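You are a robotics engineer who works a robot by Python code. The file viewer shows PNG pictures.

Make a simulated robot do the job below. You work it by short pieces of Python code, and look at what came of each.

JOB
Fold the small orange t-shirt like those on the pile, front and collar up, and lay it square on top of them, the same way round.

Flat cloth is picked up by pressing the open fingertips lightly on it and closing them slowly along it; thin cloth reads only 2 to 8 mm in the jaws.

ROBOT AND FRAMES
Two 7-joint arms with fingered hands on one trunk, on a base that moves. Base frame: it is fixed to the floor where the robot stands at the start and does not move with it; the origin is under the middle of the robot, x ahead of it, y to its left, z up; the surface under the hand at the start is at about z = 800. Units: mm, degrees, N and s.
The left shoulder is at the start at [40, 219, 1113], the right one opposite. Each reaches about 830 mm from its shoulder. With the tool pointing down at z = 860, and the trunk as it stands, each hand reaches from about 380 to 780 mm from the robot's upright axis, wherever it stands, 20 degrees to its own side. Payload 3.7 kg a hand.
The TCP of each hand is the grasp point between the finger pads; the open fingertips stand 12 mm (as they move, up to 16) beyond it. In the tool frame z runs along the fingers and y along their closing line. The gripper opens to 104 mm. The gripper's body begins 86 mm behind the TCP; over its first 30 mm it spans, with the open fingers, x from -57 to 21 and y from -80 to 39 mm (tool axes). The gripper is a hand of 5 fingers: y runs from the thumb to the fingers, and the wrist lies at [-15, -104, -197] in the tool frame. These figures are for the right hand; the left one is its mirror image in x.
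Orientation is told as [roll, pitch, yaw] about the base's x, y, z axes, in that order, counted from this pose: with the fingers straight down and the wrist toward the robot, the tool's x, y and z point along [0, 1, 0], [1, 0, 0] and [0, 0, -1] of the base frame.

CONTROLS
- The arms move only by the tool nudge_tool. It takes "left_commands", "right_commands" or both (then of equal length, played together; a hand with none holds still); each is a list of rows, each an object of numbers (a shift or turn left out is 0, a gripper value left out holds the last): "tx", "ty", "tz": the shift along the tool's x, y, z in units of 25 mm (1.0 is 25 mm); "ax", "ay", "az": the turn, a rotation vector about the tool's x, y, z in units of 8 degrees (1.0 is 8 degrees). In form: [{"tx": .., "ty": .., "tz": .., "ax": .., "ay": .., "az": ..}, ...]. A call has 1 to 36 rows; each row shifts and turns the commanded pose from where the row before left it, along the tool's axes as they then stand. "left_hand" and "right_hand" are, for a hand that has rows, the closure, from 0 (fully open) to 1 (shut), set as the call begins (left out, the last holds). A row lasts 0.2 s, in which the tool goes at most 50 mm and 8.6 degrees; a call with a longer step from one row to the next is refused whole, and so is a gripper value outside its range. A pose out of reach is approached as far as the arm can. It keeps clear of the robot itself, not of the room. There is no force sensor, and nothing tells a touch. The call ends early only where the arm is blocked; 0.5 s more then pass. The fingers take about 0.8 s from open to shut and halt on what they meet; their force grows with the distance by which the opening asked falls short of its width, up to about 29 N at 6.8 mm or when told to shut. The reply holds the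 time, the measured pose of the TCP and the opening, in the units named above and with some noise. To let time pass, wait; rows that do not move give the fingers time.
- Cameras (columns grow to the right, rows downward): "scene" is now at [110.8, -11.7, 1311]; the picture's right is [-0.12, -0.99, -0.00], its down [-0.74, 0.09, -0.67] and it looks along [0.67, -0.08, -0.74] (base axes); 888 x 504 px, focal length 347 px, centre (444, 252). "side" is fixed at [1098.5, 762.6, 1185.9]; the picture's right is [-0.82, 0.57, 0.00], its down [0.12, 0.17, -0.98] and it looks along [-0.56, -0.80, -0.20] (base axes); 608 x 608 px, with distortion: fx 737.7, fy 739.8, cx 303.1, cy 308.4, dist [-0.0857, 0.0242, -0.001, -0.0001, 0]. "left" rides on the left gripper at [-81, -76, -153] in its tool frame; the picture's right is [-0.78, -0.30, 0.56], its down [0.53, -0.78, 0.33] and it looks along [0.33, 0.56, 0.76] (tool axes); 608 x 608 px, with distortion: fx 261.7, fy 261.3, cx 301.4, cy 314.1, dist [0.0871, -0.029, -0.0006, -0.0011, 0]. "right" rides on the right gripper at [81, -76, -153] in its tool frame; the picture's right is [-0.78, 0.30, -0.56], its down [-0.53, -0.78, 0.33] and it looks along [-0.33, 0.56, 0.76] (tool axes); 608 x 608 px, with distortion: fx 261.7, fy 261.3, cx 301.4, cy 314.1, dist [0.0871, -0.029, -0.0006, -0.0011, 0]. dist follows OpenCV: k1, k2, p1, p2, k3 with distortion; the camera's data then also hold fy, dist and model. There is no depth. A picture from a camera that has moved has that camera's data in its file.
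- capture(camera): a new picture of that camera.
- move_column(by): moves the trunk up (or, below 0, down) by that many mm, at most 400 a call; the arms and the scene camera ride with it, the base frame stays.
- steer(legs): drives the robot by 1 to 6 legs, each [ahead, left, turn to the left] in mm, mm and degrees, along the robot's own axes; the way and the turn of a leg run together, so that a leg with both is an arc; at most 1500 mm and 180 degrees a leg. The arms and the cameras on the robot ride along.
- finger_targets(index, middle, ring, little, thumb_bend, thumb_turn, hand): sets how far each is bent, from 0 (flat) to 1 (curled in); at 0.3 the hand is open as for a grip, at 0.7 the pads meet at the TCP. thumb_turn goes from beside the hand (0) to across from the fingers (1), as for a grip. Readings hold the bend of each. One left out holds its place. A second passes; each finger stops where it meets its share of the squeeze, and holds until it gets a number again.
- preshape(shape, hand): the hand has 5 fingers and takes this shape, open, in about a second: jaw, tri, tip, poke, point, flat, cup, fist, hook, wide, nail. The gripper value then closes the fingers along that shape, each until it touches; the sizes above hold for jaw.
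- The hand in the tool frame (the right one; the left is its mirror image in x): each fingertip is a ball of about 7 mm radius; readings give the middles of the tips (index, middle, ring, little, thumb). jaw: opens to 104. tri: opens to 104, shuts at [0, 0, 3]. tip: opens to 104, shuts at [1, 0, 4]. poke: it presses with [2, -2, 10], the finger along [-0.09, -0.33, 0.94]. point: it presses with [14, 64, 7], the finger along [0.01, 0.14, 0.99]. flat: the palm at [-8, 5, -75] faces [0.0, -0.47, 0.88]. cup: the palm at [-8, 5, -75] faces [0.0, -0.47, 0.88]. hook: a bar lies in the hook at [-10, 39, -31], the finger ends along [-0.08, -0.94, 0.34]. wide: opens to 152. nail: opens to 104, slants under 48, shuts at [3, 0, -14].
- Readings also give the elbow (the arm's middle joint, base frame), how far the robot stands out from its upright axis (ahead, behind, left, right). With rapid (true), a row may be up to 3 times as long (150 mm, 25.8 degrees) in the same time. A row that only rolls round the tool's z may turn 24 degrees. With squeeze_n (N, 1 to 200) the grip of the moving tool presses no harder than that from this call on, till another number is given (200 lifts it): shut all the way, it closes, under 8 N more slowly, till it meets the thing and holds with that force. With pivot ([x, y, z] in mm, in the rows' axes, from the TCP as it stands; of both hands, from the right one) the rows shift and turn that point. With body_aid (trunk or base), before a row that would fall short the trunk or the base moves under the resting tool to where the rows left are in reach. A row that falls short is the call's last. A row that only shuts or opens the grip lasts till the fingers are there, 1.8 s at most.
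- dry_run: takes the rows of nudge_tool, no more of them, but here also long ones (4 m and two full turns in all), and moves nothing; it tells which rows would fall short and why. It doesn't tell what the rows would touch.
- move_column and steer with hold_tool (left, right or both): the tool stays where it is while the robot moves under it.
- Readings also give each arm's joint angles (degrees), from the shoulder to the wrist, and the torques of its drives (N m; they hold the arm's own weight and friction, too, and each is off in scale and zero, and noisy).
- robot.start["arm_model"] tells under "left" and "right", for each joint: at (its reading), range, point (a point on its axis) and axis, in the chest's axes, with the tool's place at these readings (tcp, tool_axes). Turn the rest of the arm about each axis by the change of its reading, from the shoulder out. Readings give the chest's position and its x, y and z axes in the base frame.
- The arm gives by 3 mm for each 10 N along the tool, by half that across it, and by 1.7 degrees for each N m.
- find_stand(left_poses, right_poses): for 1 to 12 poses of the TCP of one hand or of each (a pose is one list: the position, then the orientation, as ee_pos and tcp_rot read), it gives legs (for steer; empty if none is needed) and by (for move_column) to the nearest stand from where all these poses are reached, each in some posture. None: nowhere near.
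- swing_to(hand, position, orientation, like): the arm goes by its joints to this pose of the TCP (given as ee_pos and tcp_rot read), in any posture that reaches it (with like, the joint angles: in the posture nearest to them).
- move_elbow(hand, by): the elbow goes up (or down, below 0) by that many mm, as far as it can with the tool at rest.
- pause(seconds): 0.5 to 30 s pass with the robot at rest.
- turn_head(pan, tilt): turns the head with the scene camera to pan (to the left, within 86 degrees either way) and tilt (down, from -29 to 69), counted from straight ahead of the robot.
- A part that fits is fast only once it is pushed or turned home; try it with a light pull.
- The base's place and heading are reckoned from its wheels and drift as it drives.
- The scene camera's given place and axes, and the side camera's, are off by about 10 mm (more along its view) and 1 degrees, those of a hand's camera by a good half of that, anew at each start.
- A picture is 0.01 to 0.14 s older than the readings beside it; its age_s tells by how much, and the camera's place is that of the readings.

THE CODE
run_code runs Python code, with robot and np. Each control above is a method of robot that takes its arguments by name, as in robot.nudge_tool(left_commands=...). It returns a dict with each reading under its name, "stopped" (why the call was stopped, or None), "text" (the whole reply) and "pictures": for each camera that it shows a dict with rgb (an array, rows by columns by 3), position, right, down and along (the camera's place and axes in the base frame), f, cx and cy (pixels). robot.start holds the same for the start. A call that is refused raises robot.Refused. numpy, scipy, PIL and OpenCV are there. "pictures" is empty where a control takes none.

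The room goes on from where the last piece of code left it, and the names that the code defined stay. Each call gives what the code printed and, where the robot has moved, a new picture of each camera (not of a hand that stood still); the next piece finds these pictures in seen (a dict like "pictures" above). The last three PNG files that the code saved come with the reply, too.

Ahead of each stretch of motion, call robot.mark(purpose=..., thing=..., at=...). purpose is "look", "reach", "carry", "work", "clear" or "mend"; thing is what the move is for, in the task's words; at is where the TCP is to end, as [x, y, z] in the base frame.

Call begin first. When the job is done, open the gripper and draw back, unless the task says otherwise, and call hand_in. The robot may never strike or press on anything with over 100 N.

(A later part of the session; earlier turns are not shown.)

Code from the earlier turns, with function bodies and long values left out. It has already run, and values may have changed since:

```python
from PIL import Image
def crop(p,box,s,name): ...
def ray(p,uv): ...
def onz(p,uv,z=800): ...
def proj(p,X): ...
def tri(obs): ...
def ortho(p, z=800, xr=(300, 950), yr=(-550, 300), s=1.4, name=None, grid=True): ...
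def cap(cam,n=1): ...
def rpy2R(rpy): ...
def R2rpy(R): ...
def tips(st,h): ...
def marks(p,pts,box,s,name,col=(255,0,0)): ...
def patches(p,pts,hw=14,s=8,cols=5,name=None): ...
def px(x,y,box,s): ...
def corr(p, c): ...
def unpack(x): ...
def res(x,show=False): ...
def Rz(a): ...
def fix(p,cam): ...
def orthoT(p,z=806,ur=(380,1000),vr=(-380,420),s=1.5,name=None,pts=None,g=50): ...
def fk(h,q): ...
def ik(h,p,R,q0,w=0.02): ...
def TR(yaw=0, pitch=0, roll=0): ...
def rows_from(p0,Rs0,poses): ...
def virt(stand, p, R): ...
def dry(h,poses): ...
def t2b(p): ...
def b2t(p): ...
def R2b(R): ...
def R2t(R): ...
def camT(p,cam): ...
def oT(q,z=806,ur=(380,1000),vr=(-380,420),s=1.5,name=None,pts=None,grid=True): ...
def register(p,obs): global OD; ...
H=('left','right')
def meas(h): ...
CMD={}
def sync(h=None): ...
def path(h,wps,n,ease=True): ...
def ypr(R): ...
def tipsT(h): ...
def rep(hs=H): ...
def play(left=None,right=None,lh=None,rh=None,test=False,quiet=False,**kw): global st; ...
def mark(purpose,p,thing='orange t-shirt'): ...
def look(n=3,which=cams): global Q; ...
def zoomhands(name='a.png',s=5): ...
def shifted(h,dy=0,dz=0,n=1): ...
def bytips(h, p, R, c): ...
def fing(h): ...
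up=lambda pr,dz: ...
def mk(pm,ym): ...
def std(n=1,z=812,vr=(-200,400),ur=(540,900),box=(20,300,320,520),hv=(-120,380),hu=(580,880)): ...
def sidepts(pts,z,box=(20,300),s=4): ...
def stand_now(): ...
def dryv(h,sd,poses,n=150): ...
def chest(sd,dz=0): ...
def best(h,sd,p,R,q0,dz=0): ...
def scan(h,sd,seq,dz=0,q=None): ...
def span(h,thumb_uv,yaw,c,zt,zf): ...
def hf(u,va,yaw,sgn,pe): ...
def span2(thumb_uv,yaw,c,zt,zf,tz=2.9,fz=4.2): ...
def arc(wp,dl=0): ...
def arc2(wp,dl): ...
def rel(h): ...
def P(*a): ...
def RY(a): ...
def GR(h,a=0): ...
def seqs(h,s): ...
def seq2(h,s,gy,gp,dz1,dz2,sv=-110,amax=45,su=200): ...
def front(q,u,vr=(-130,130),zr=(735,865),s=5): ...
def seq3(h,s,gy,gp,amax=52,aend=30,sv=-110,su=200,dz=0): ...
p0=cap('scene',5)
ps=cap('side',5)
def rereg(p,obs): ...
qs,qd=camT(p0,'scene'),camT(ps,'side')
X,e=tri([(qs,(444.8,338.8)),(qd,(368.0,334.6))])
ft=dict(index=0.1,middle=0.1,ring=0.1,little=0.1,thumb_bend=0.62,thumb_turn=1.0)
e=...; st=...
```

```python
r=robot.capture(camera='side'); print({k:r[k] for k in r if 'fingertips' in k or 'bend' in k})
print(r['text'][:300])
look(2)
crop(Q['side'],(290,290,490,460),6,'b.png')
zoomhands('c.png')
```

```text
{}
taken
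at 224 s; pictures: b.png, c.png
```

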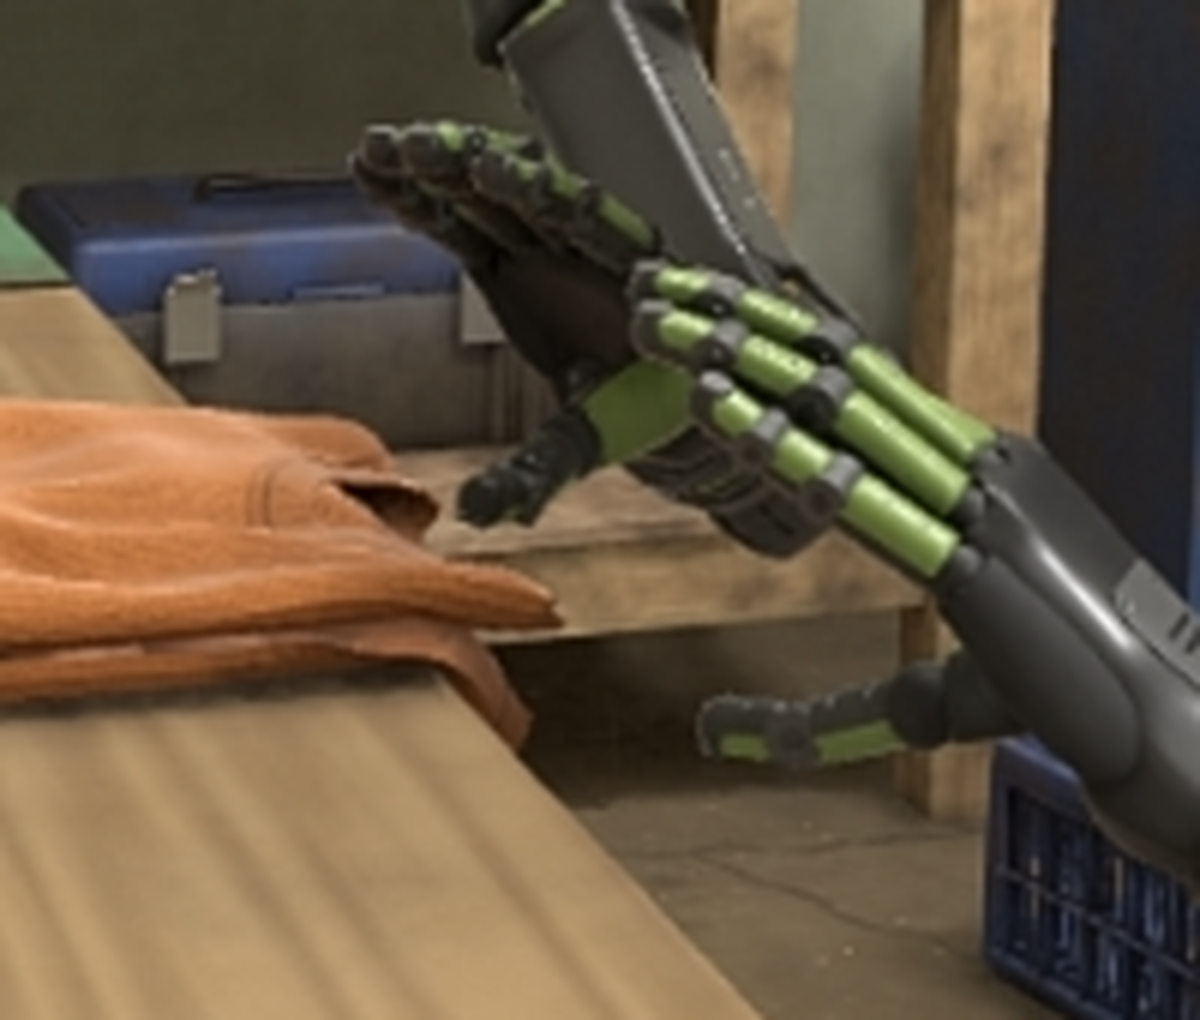

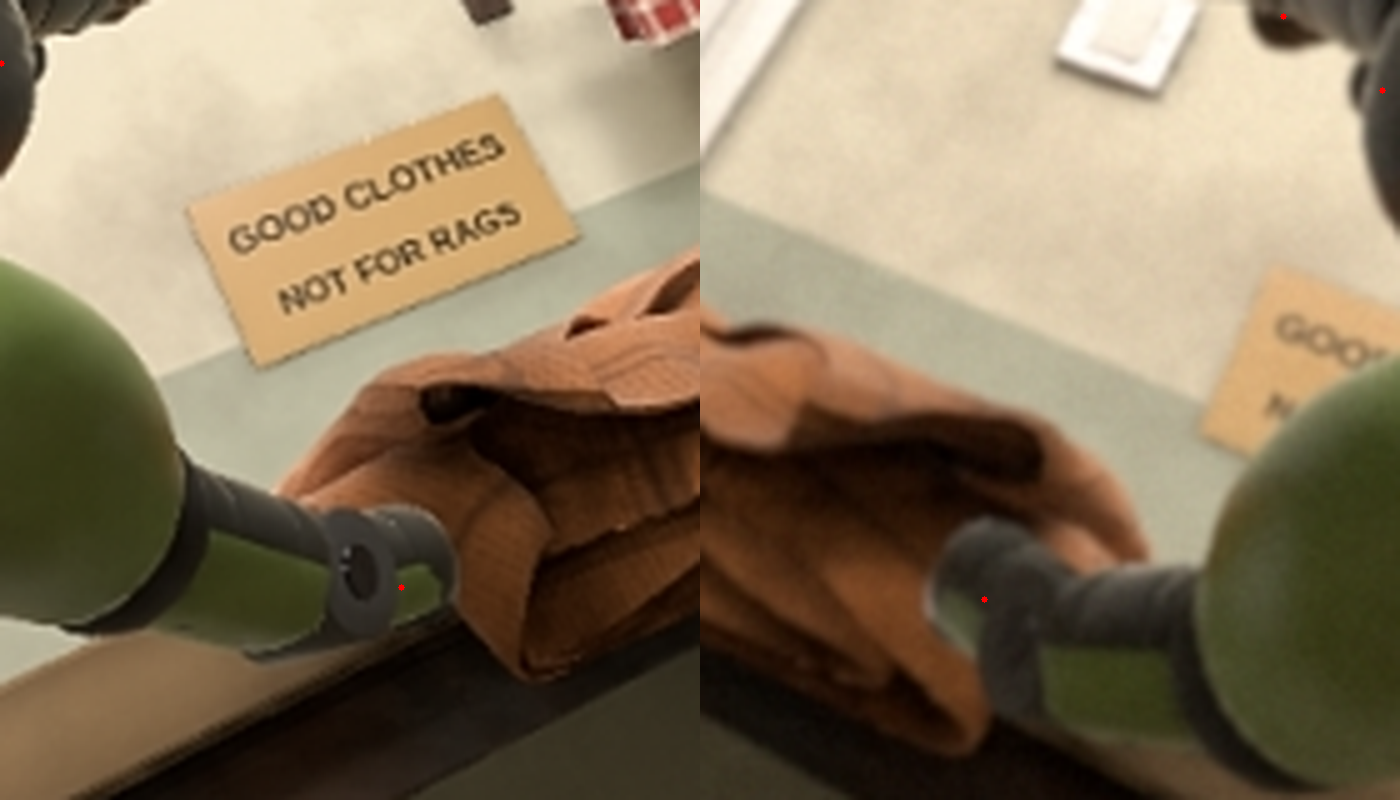

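```python
OFF={'left':P(2.4,-2.7,6.0),'right':P(4,7,7.0)}
GY,GP=40,87
SG={'left':1,'right':-1}
GV={'left':55,'right':-64}
def bythumb(h,p,R): return (np.array(p,float)-OFF[h]-R@np.array(st[h+'_fingertips'][4]),R)
W={h:[bythumb(h,(335,GV[h]+SG[h]*30,752),RY(4)@GR(h)),bythumb(h,(358,GV[h]+SG[h]*10,742),GR(h)),bythumb(h,(385,GV[h],743),GR(h))] for h in H}
L=path('left',W['left'],9);R=path('right',W['right'],9)
if play(L,R,test=True): play(L,R)
for h in H: print(h,(tipsT(h)+OFF[h]).round(1))
look(3)
Image.fromarray(np.vstack([front(Q['left'],385,zr=(725,855)),front(Q['right'],385,zr=(725,855))])).save('a.png')
crop(Q['side'],(290,310,490,480),6,'b.png')
oT(Q['scene'],z=802,ur=(300,600),vr=(-160,160),s=3.5,name='c.png')
```

```text
every row is in reach
left at [381.3  61.2 764.2] ypr [-36.3  87.2  -3.8] err [ 0.4  0.6 -0.2] gap 105.4 bend [0.1, 0.1, 0.1, 0.09, 0.33, 1.0] 
   tipz [849.9 856.9 850.8 835.9 730.3] tips [[-8.9, 85.2, -12.1], [10.9, 92.5, -7.6], [30.9, 86.1, -13.4], [49.9, 70.5, -30.3], [2.8, -33.7, 4.8]] 
   tq [3.67, 0.85, 1.3, 5.88, 0.7, -0.56, 0.01] q [-14.1, -2.0, 6.8, 81.7, 140.7, -71.8, -135.1]
right at [380.  -71.2 753.6] ypr [40.  86.9  0.3] err [-0.  1. -0.] gap 106.4 bend [0.1, 0.1, 0.1, 0.09, 0.33, 1.0] 
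   tipz [839.5 845.7 841.4 826.1 719.3] tips [[9.5, 85.3, -13.0], [-10.7, 91.8, -8.8], [-30.7, 87.2, -13.8], [-50.5, 71.0, -29.3], [-3.0, -34.0, 5.8]] 
   tq [8.61, 2.59, 3.23, 3.38, -0.56, -0.81, -0.08] q [40.4, 28.7, -116.8, 78.0, -106.2, -91.0, 152.2]
left [[372.   57.  855.9]
 [388.5  69.  862.9]
 [396.7  88.3 856.8]
 [395.4 114.1 841.9]
 [387.8  58.5 736.3]]
right [[ 371.5  -62.4  846.5]
 [ 388.   -74.9  852.7]
 [ 396.9  -93.5  848.4]
 [ 397.3 -119.2  833.1]
 [ 388.9  -64.   726.3]]
at 227 s; pictures: scene, right, left, side, a.png, b.png, c.png
```

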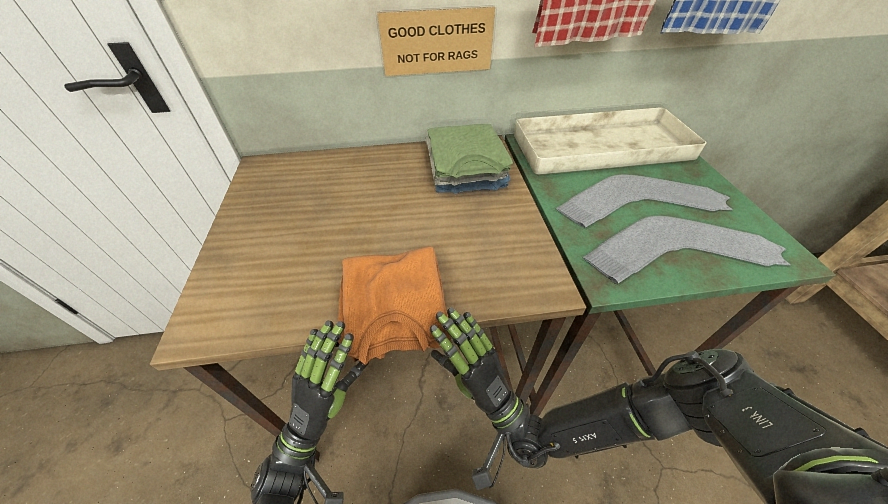

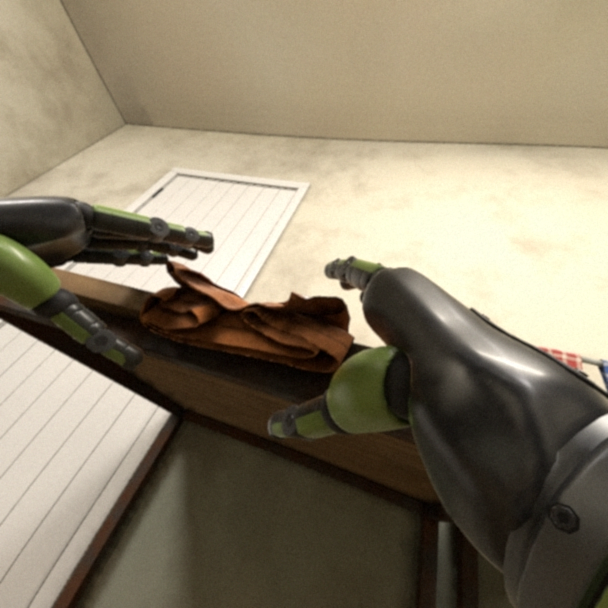

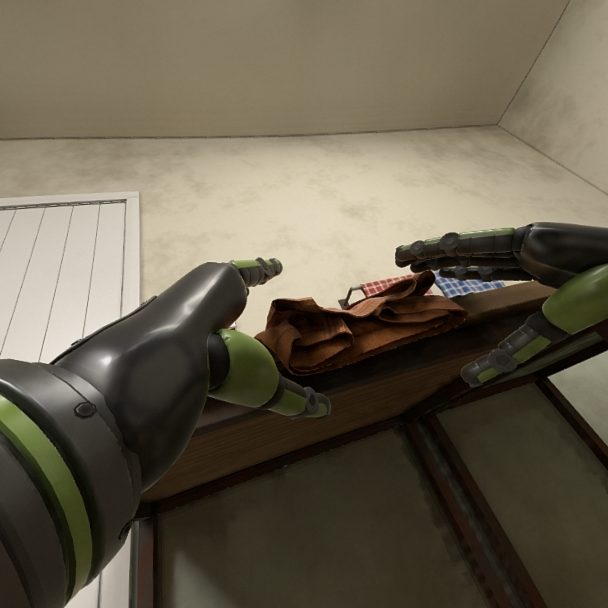

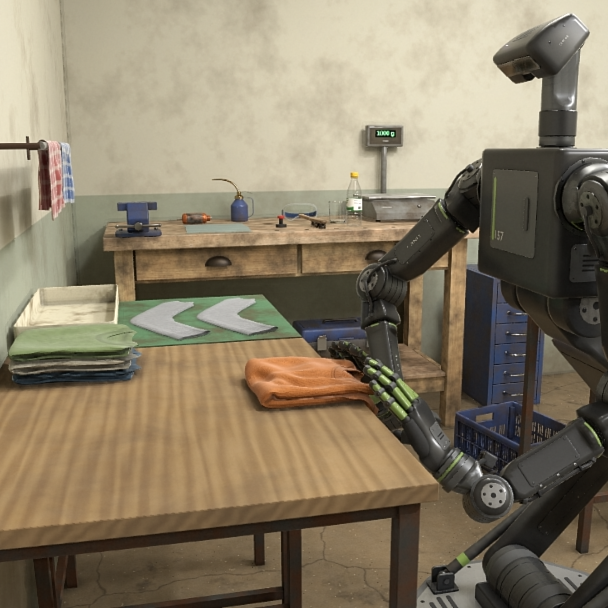

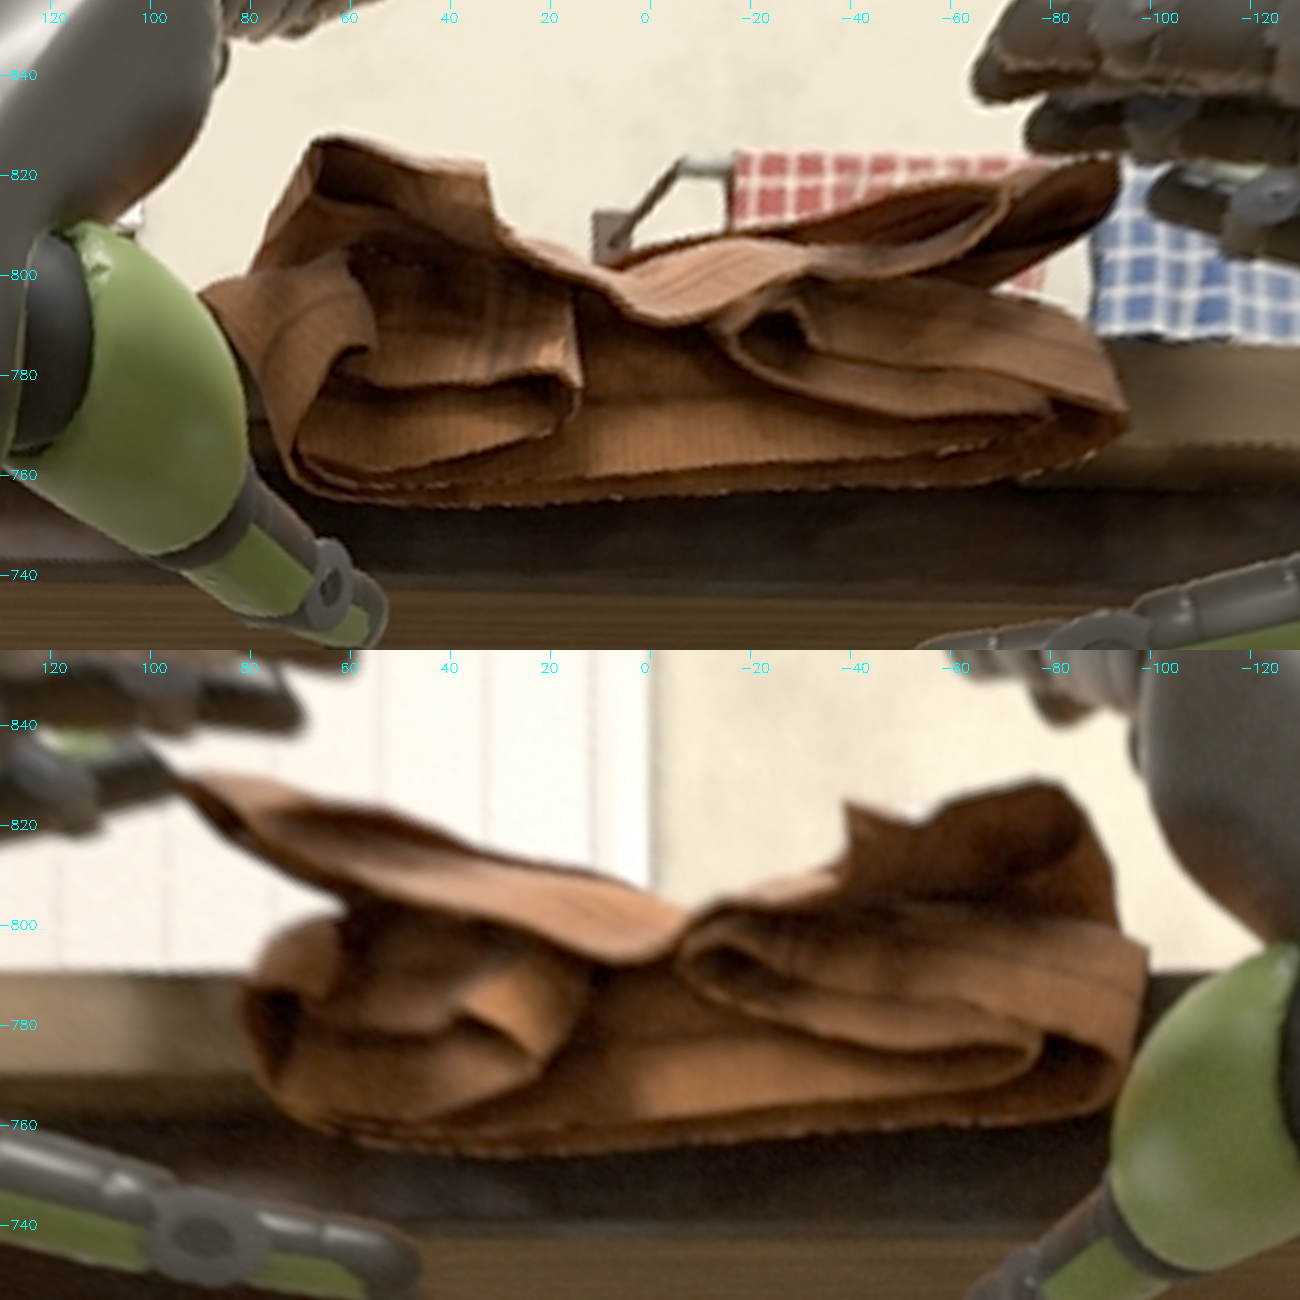

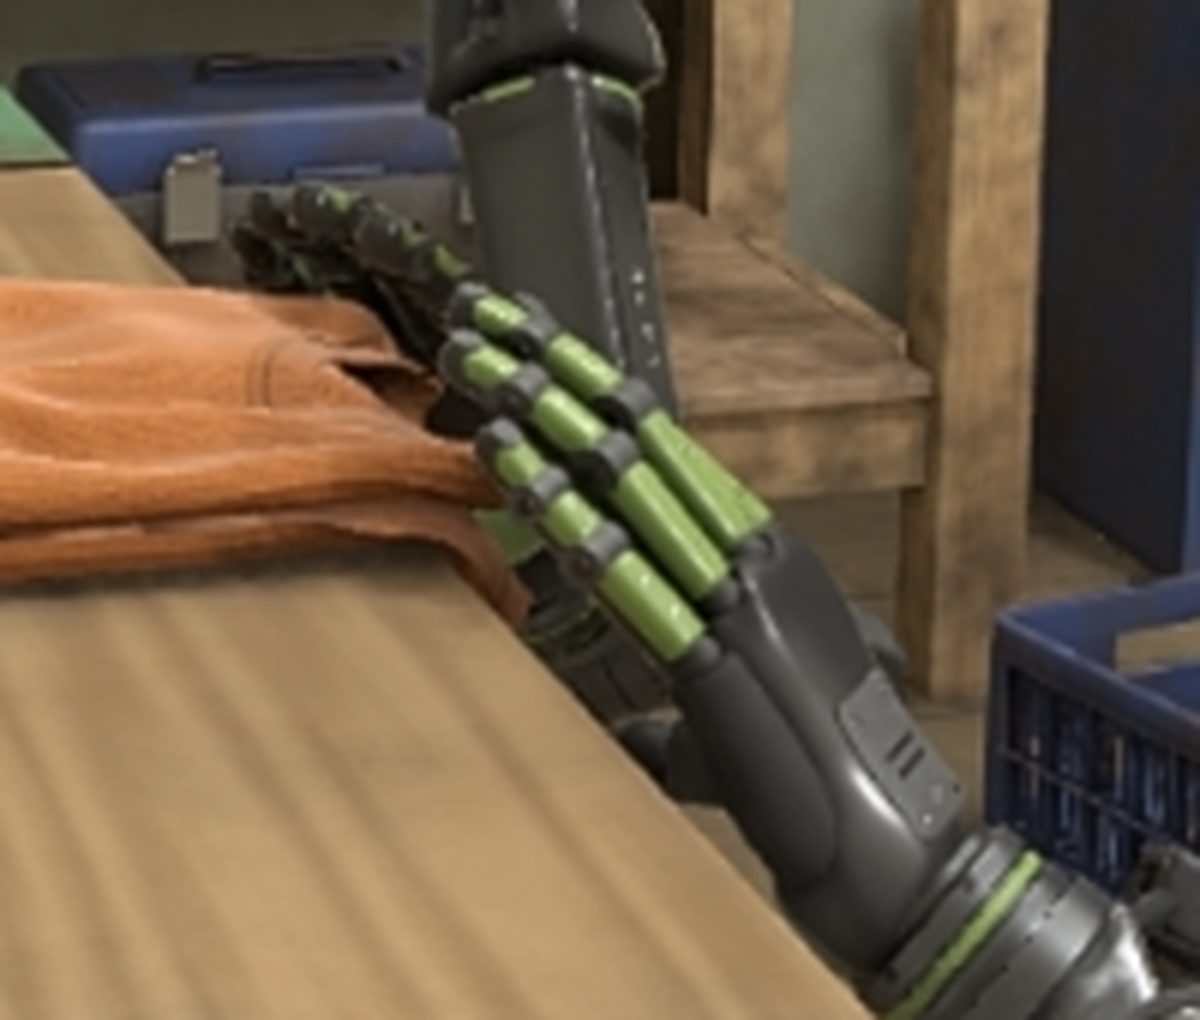

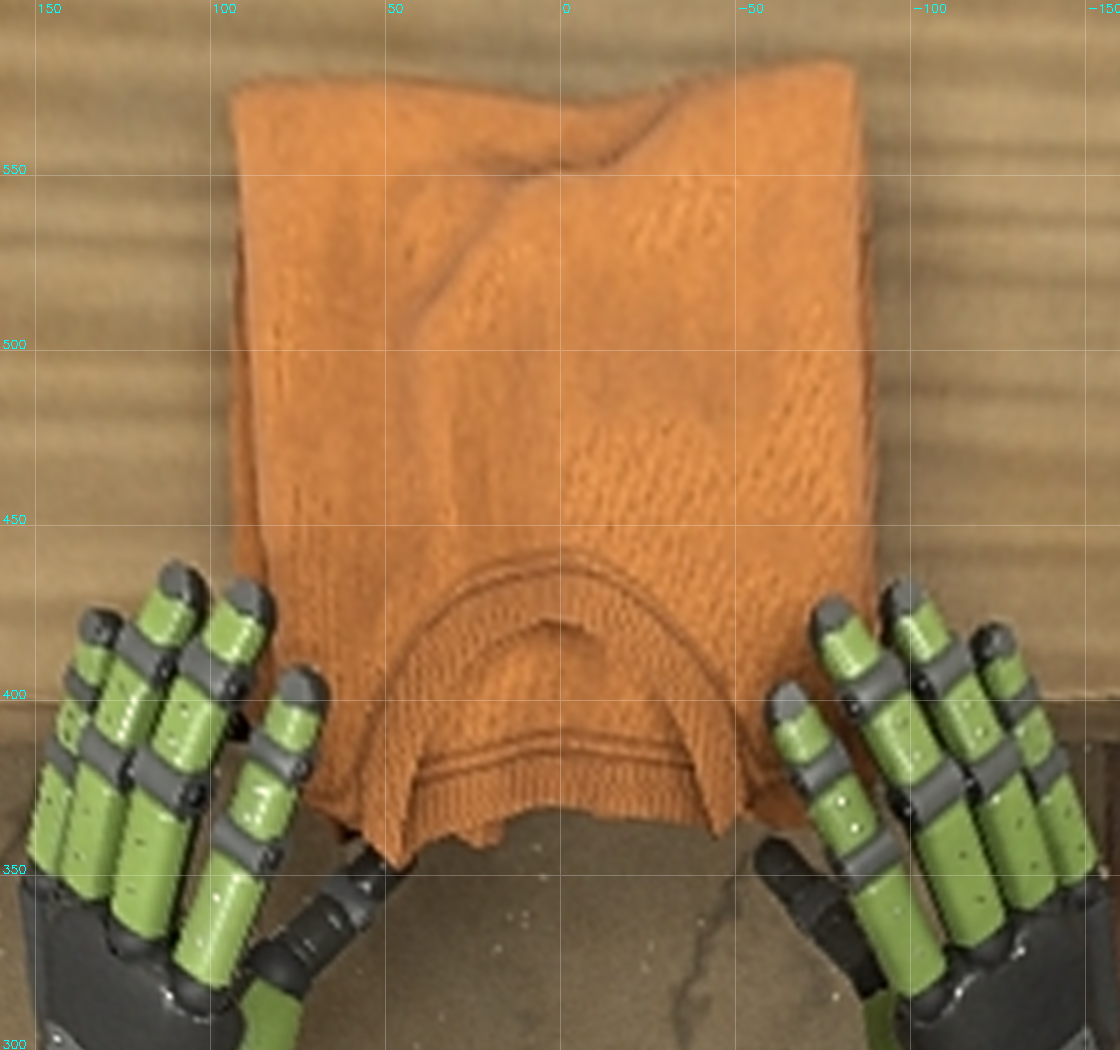

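```python
W={h:[bythumb(h,(387,GV[h],750),GR(h)),bythumb(h,(379,GV[h],763),GR(h)),bythumb(h,(376,GV[h],773),GR(h)),bythumb(h,(378,GV[h],782),GR(h))] for h in H}
mark('reach',(375,-5,810))
L=path('left',W['left'],8);R=path('right',W['right'],8)
if play(L,R,test=True): play(L,R)
for h in H: print(h,(tipsT(h)+OFF[h]).round(1),(meas(h)[0]+OFF[h]).round(1))
look(3)
Image.fromarray(np.vstack([front(Q['left'],370,zr=(745,875)),front(Q['right'],370,zr=(745,875))])).save('a.png')
crop(Q['side'],(290,310,490,480),6,'b.png')
oT(Q['scene'],z=815,ur=(300,600),vr=(-160,160),s=3.5,name='c.png')
```

```text
every row is in reach
left at [372.   58.2 809.7] ypr [-38.   87.1  -2.1] err [ 0.5  0.7 -0.2] gap 105.7 bend [0.1, 0.1, 0.1, 0.09, 0.33, 1.0] 
   tipz [895.4 902.4 896.3 881.5 775.8] tips [[-8.9, 85.2, -12.1], [10.9, 92.5, -7.6], [30.9, 86.1, -13.4], [49.9, 70.5, -30.3], [2.8, -33.7, 4.8]] 
   tq [2.83, 0.8, 1.21, 6.11, 0.62, -0.53, 0.02] q [-19.1, 0.8, 2.9, 94.8, 143.1, -62.9, -132.9]
right at [369.2 -70.1 809.4] ypr [38.8 86.8  1.4] err [0.3 1.1 0.1] gap 106.4 bend [0.1, 0.1, 0.1, 0.09, 0.33, 1.0] 
   tipz [895.3 901.5 897.2 881.9 775.1] tips [[9.5, 85.3, -13.0], [-10.7, 91.8, -8.8], [-30.7, 87.2, -13.8], [-50.5, 71.0, -29.3], [-3.0, -34.0, 5.8]] 
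   tq [8.92, 2.51, 4.08, 3.28, -0.73, -0.82, -0.02] q [45.3, 35.0, -117.5, 94.2, -105.2, -86.9, 144.3]
left [[362.8  53.8 901.4]
 [379.3  65.8 908.4]
 [387.5  85.  902.3]
 [386.2 110.9 887.5]
 [378.6  55.6 781.8]] [374.4  55.5 815.7]
right [[ 360.9  -61.3  902.3]
 [ 377.4  -73.8  908.5]
 [ 386.3  -92.4  904.2]
 [ 386.6 -118.1  888.9]
 [ 378.1  -62.9  782.1]] [373.2 -63.1 816.4]
at 229 s; pictures: scene, right, left, side, a.png, b.png, c.png
```

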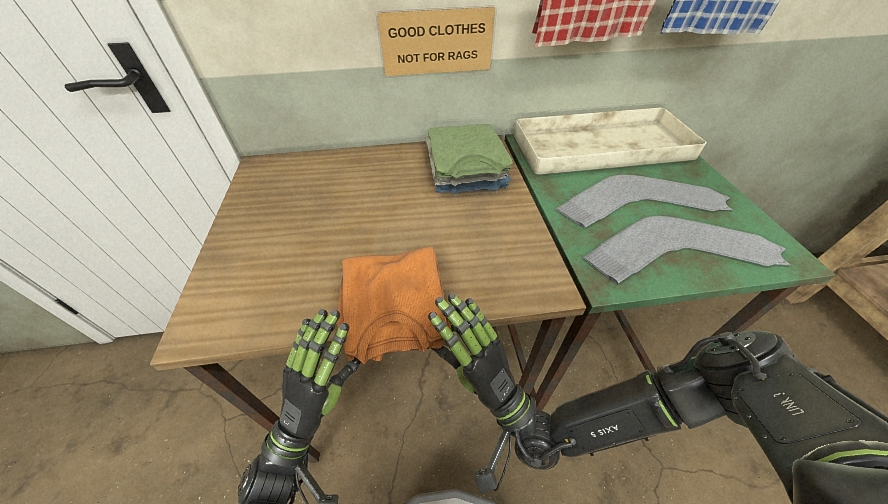

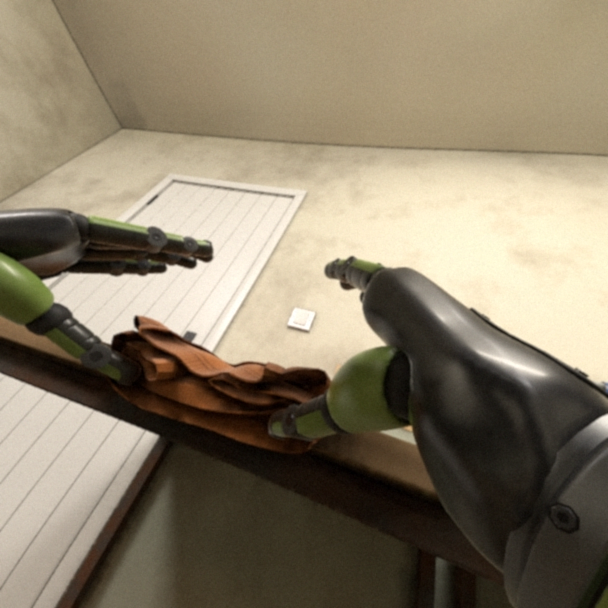

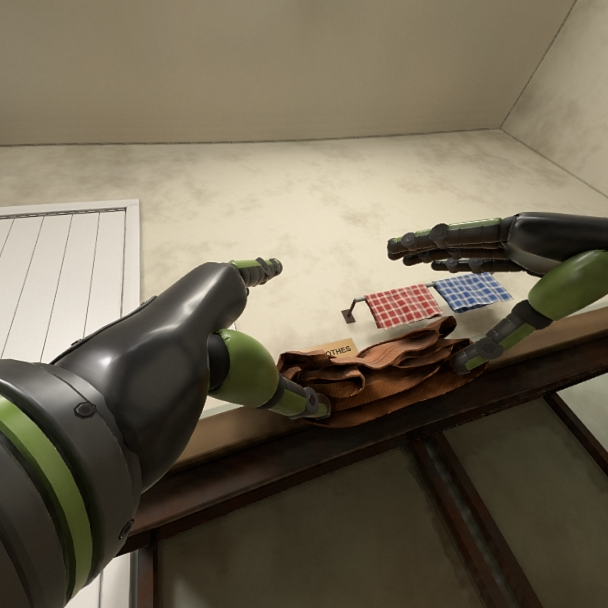

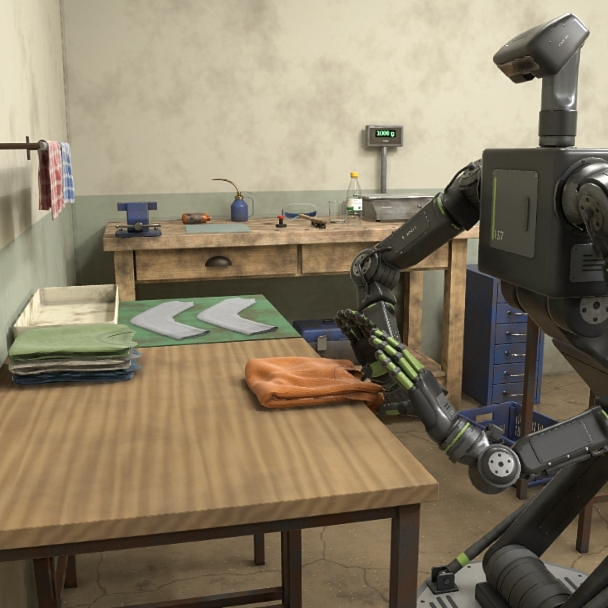

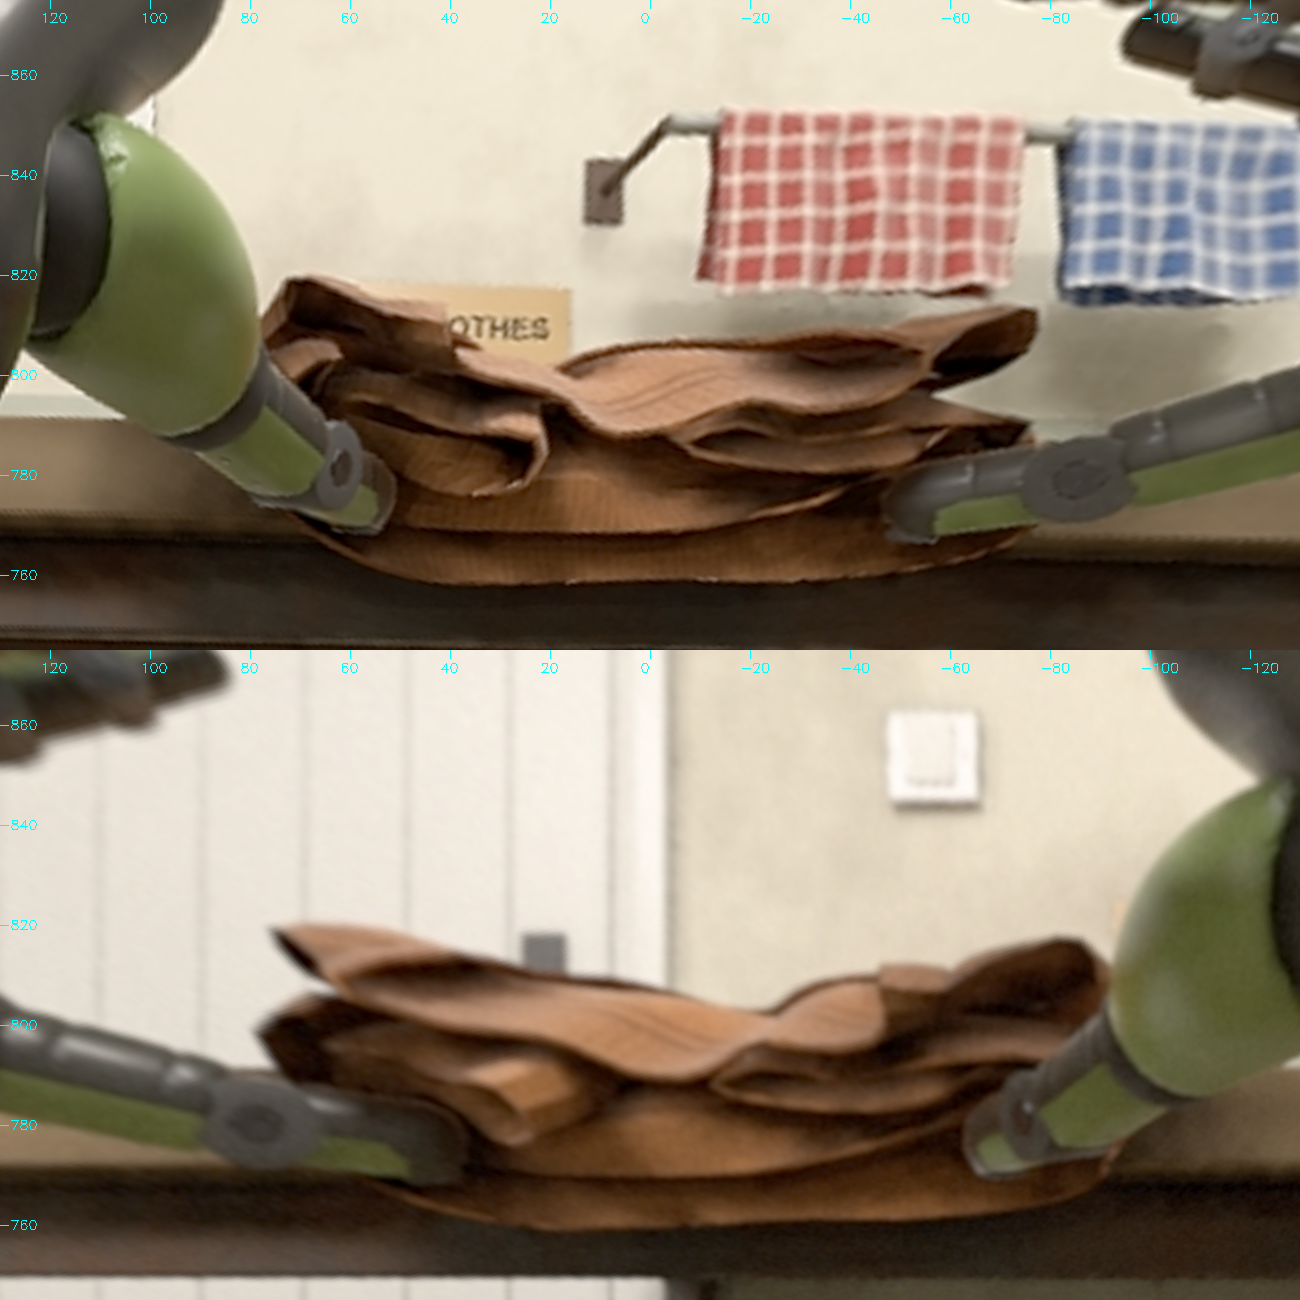

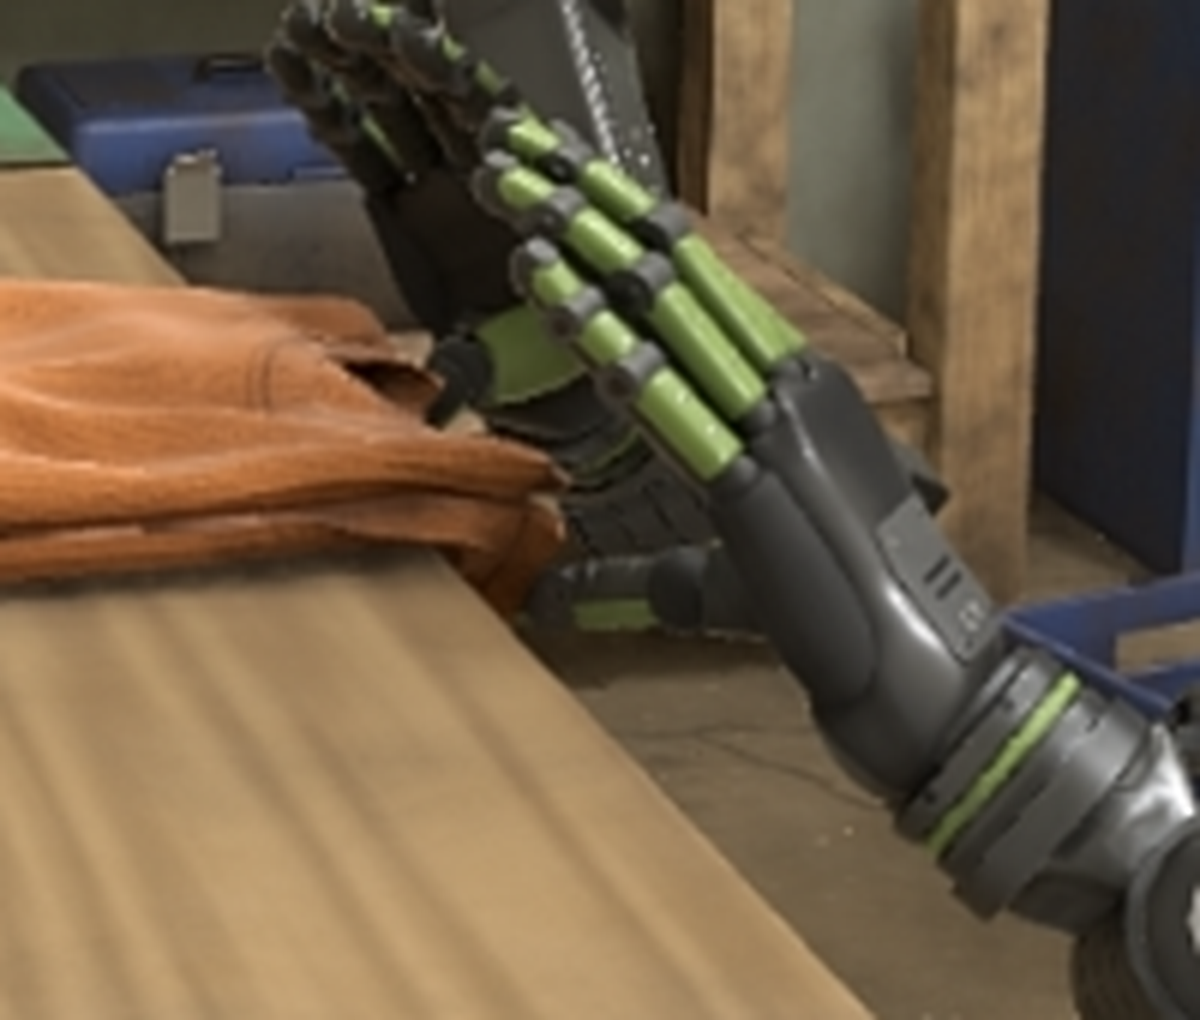

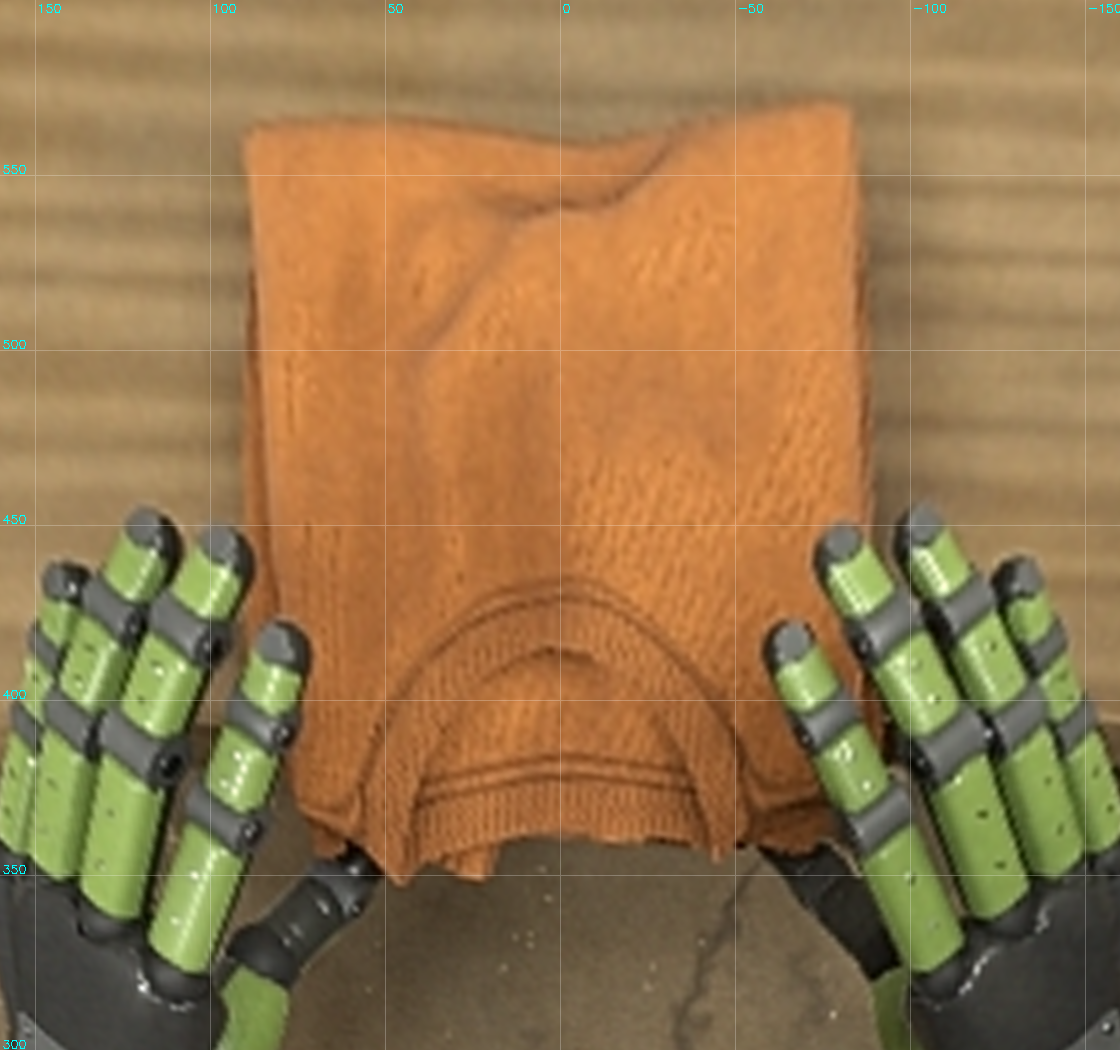

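```python
def tcp(h,p,R): return (np.array(p,float)-OFF[h],R)
W={h:[tcp(h,(381,GV[h]+SG[h]*1,817),GR(h))] for h in H}
play(path('left',W['left'],4),path('right',W['right'],4),lh=0.75,rh=0.75)
for h in H: print(h,(tipsT(h)+OFF[h]).round(1),(meas(h)[0]+OFF[h]).round(1))
look(3)
Image.fromarray(np.vstack([front(Q['left'],370,zr=(745,875)),front(Q['right'],370,zr=(745,875))])).save('a.png')
crop(Q['side'],(290,310,490,480),6,'b.png')
oT(Q['scene'],z=822,ur=(300,600),vr=(-160,160),s=3.5,name='c.png')
```

```text
left at [378.8  59.2 810.8] ypr [-37.3  87.1  -2.7] err [ 0.2  0.5 -0.2] gap 17.0 bend [0.7, 0.67, 0.68, 0.68, 0.63, 1.0] 
   tipz [819.6 822.3 820.3 822.9 800.5] tips [[-6.1, 9.0, 3.3], [11.2, 11.6, 1.8], [27.6, 9.6, 1.3], [43.4, 11.6, -12.3], [-0.4, -10.3, 0.4]] 
   tq [3.72, 1.01, 1.46, 6.01, 0.7, -0.58, 0.03] q [-18.0, 0.9, 3.0, 94.2, 142.9, -62.5, -132.4]
right at [377.5 -71.  809.9] ypr [38.9 86.9  1.3] err [ 0.5  1.  -0.1] gap 26.2 bend [0.62, 0.6, 0.61, 0.61, 0.59, 1.0] 
   tipz [828.2 828.7 828.4 831.4 790.8] tips [[6.6, 18.5, 3.1], [-10.9, 19.1, 4.4], [-26.9, 18.6, 0.7], [-43.3, 20.9, -12.7], [0.6, -19.0, 1.9]] 
   tq [9.16, 2.73, 4.21, 3.54, -0.59, -0.78, -0.02] q [45.9, 34.9, -117.1, 93.3, -104.8, -86.4, 145.5]
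left [[380.2  49.4 825.6]
 [390.3  63.5 828.3]
 [400.3  76.5 826.3]
 [400.2  97.3 828.9]
 [380.9  56.2 806.5]] [381.2  56.5 816.8]
right [[ 380.4  -56.3  835.2]
 [ 392.7  -68.8  835.7]
 [ 400.2  -83.5  835.4]
 [ 400.7 -104.6  838.4]
 [ 381.8  -63.   797.8]] [381.5 -64.  816.9]
at 232 s; pictures: scene, right, left, side, a.png, b.png, c.png
```

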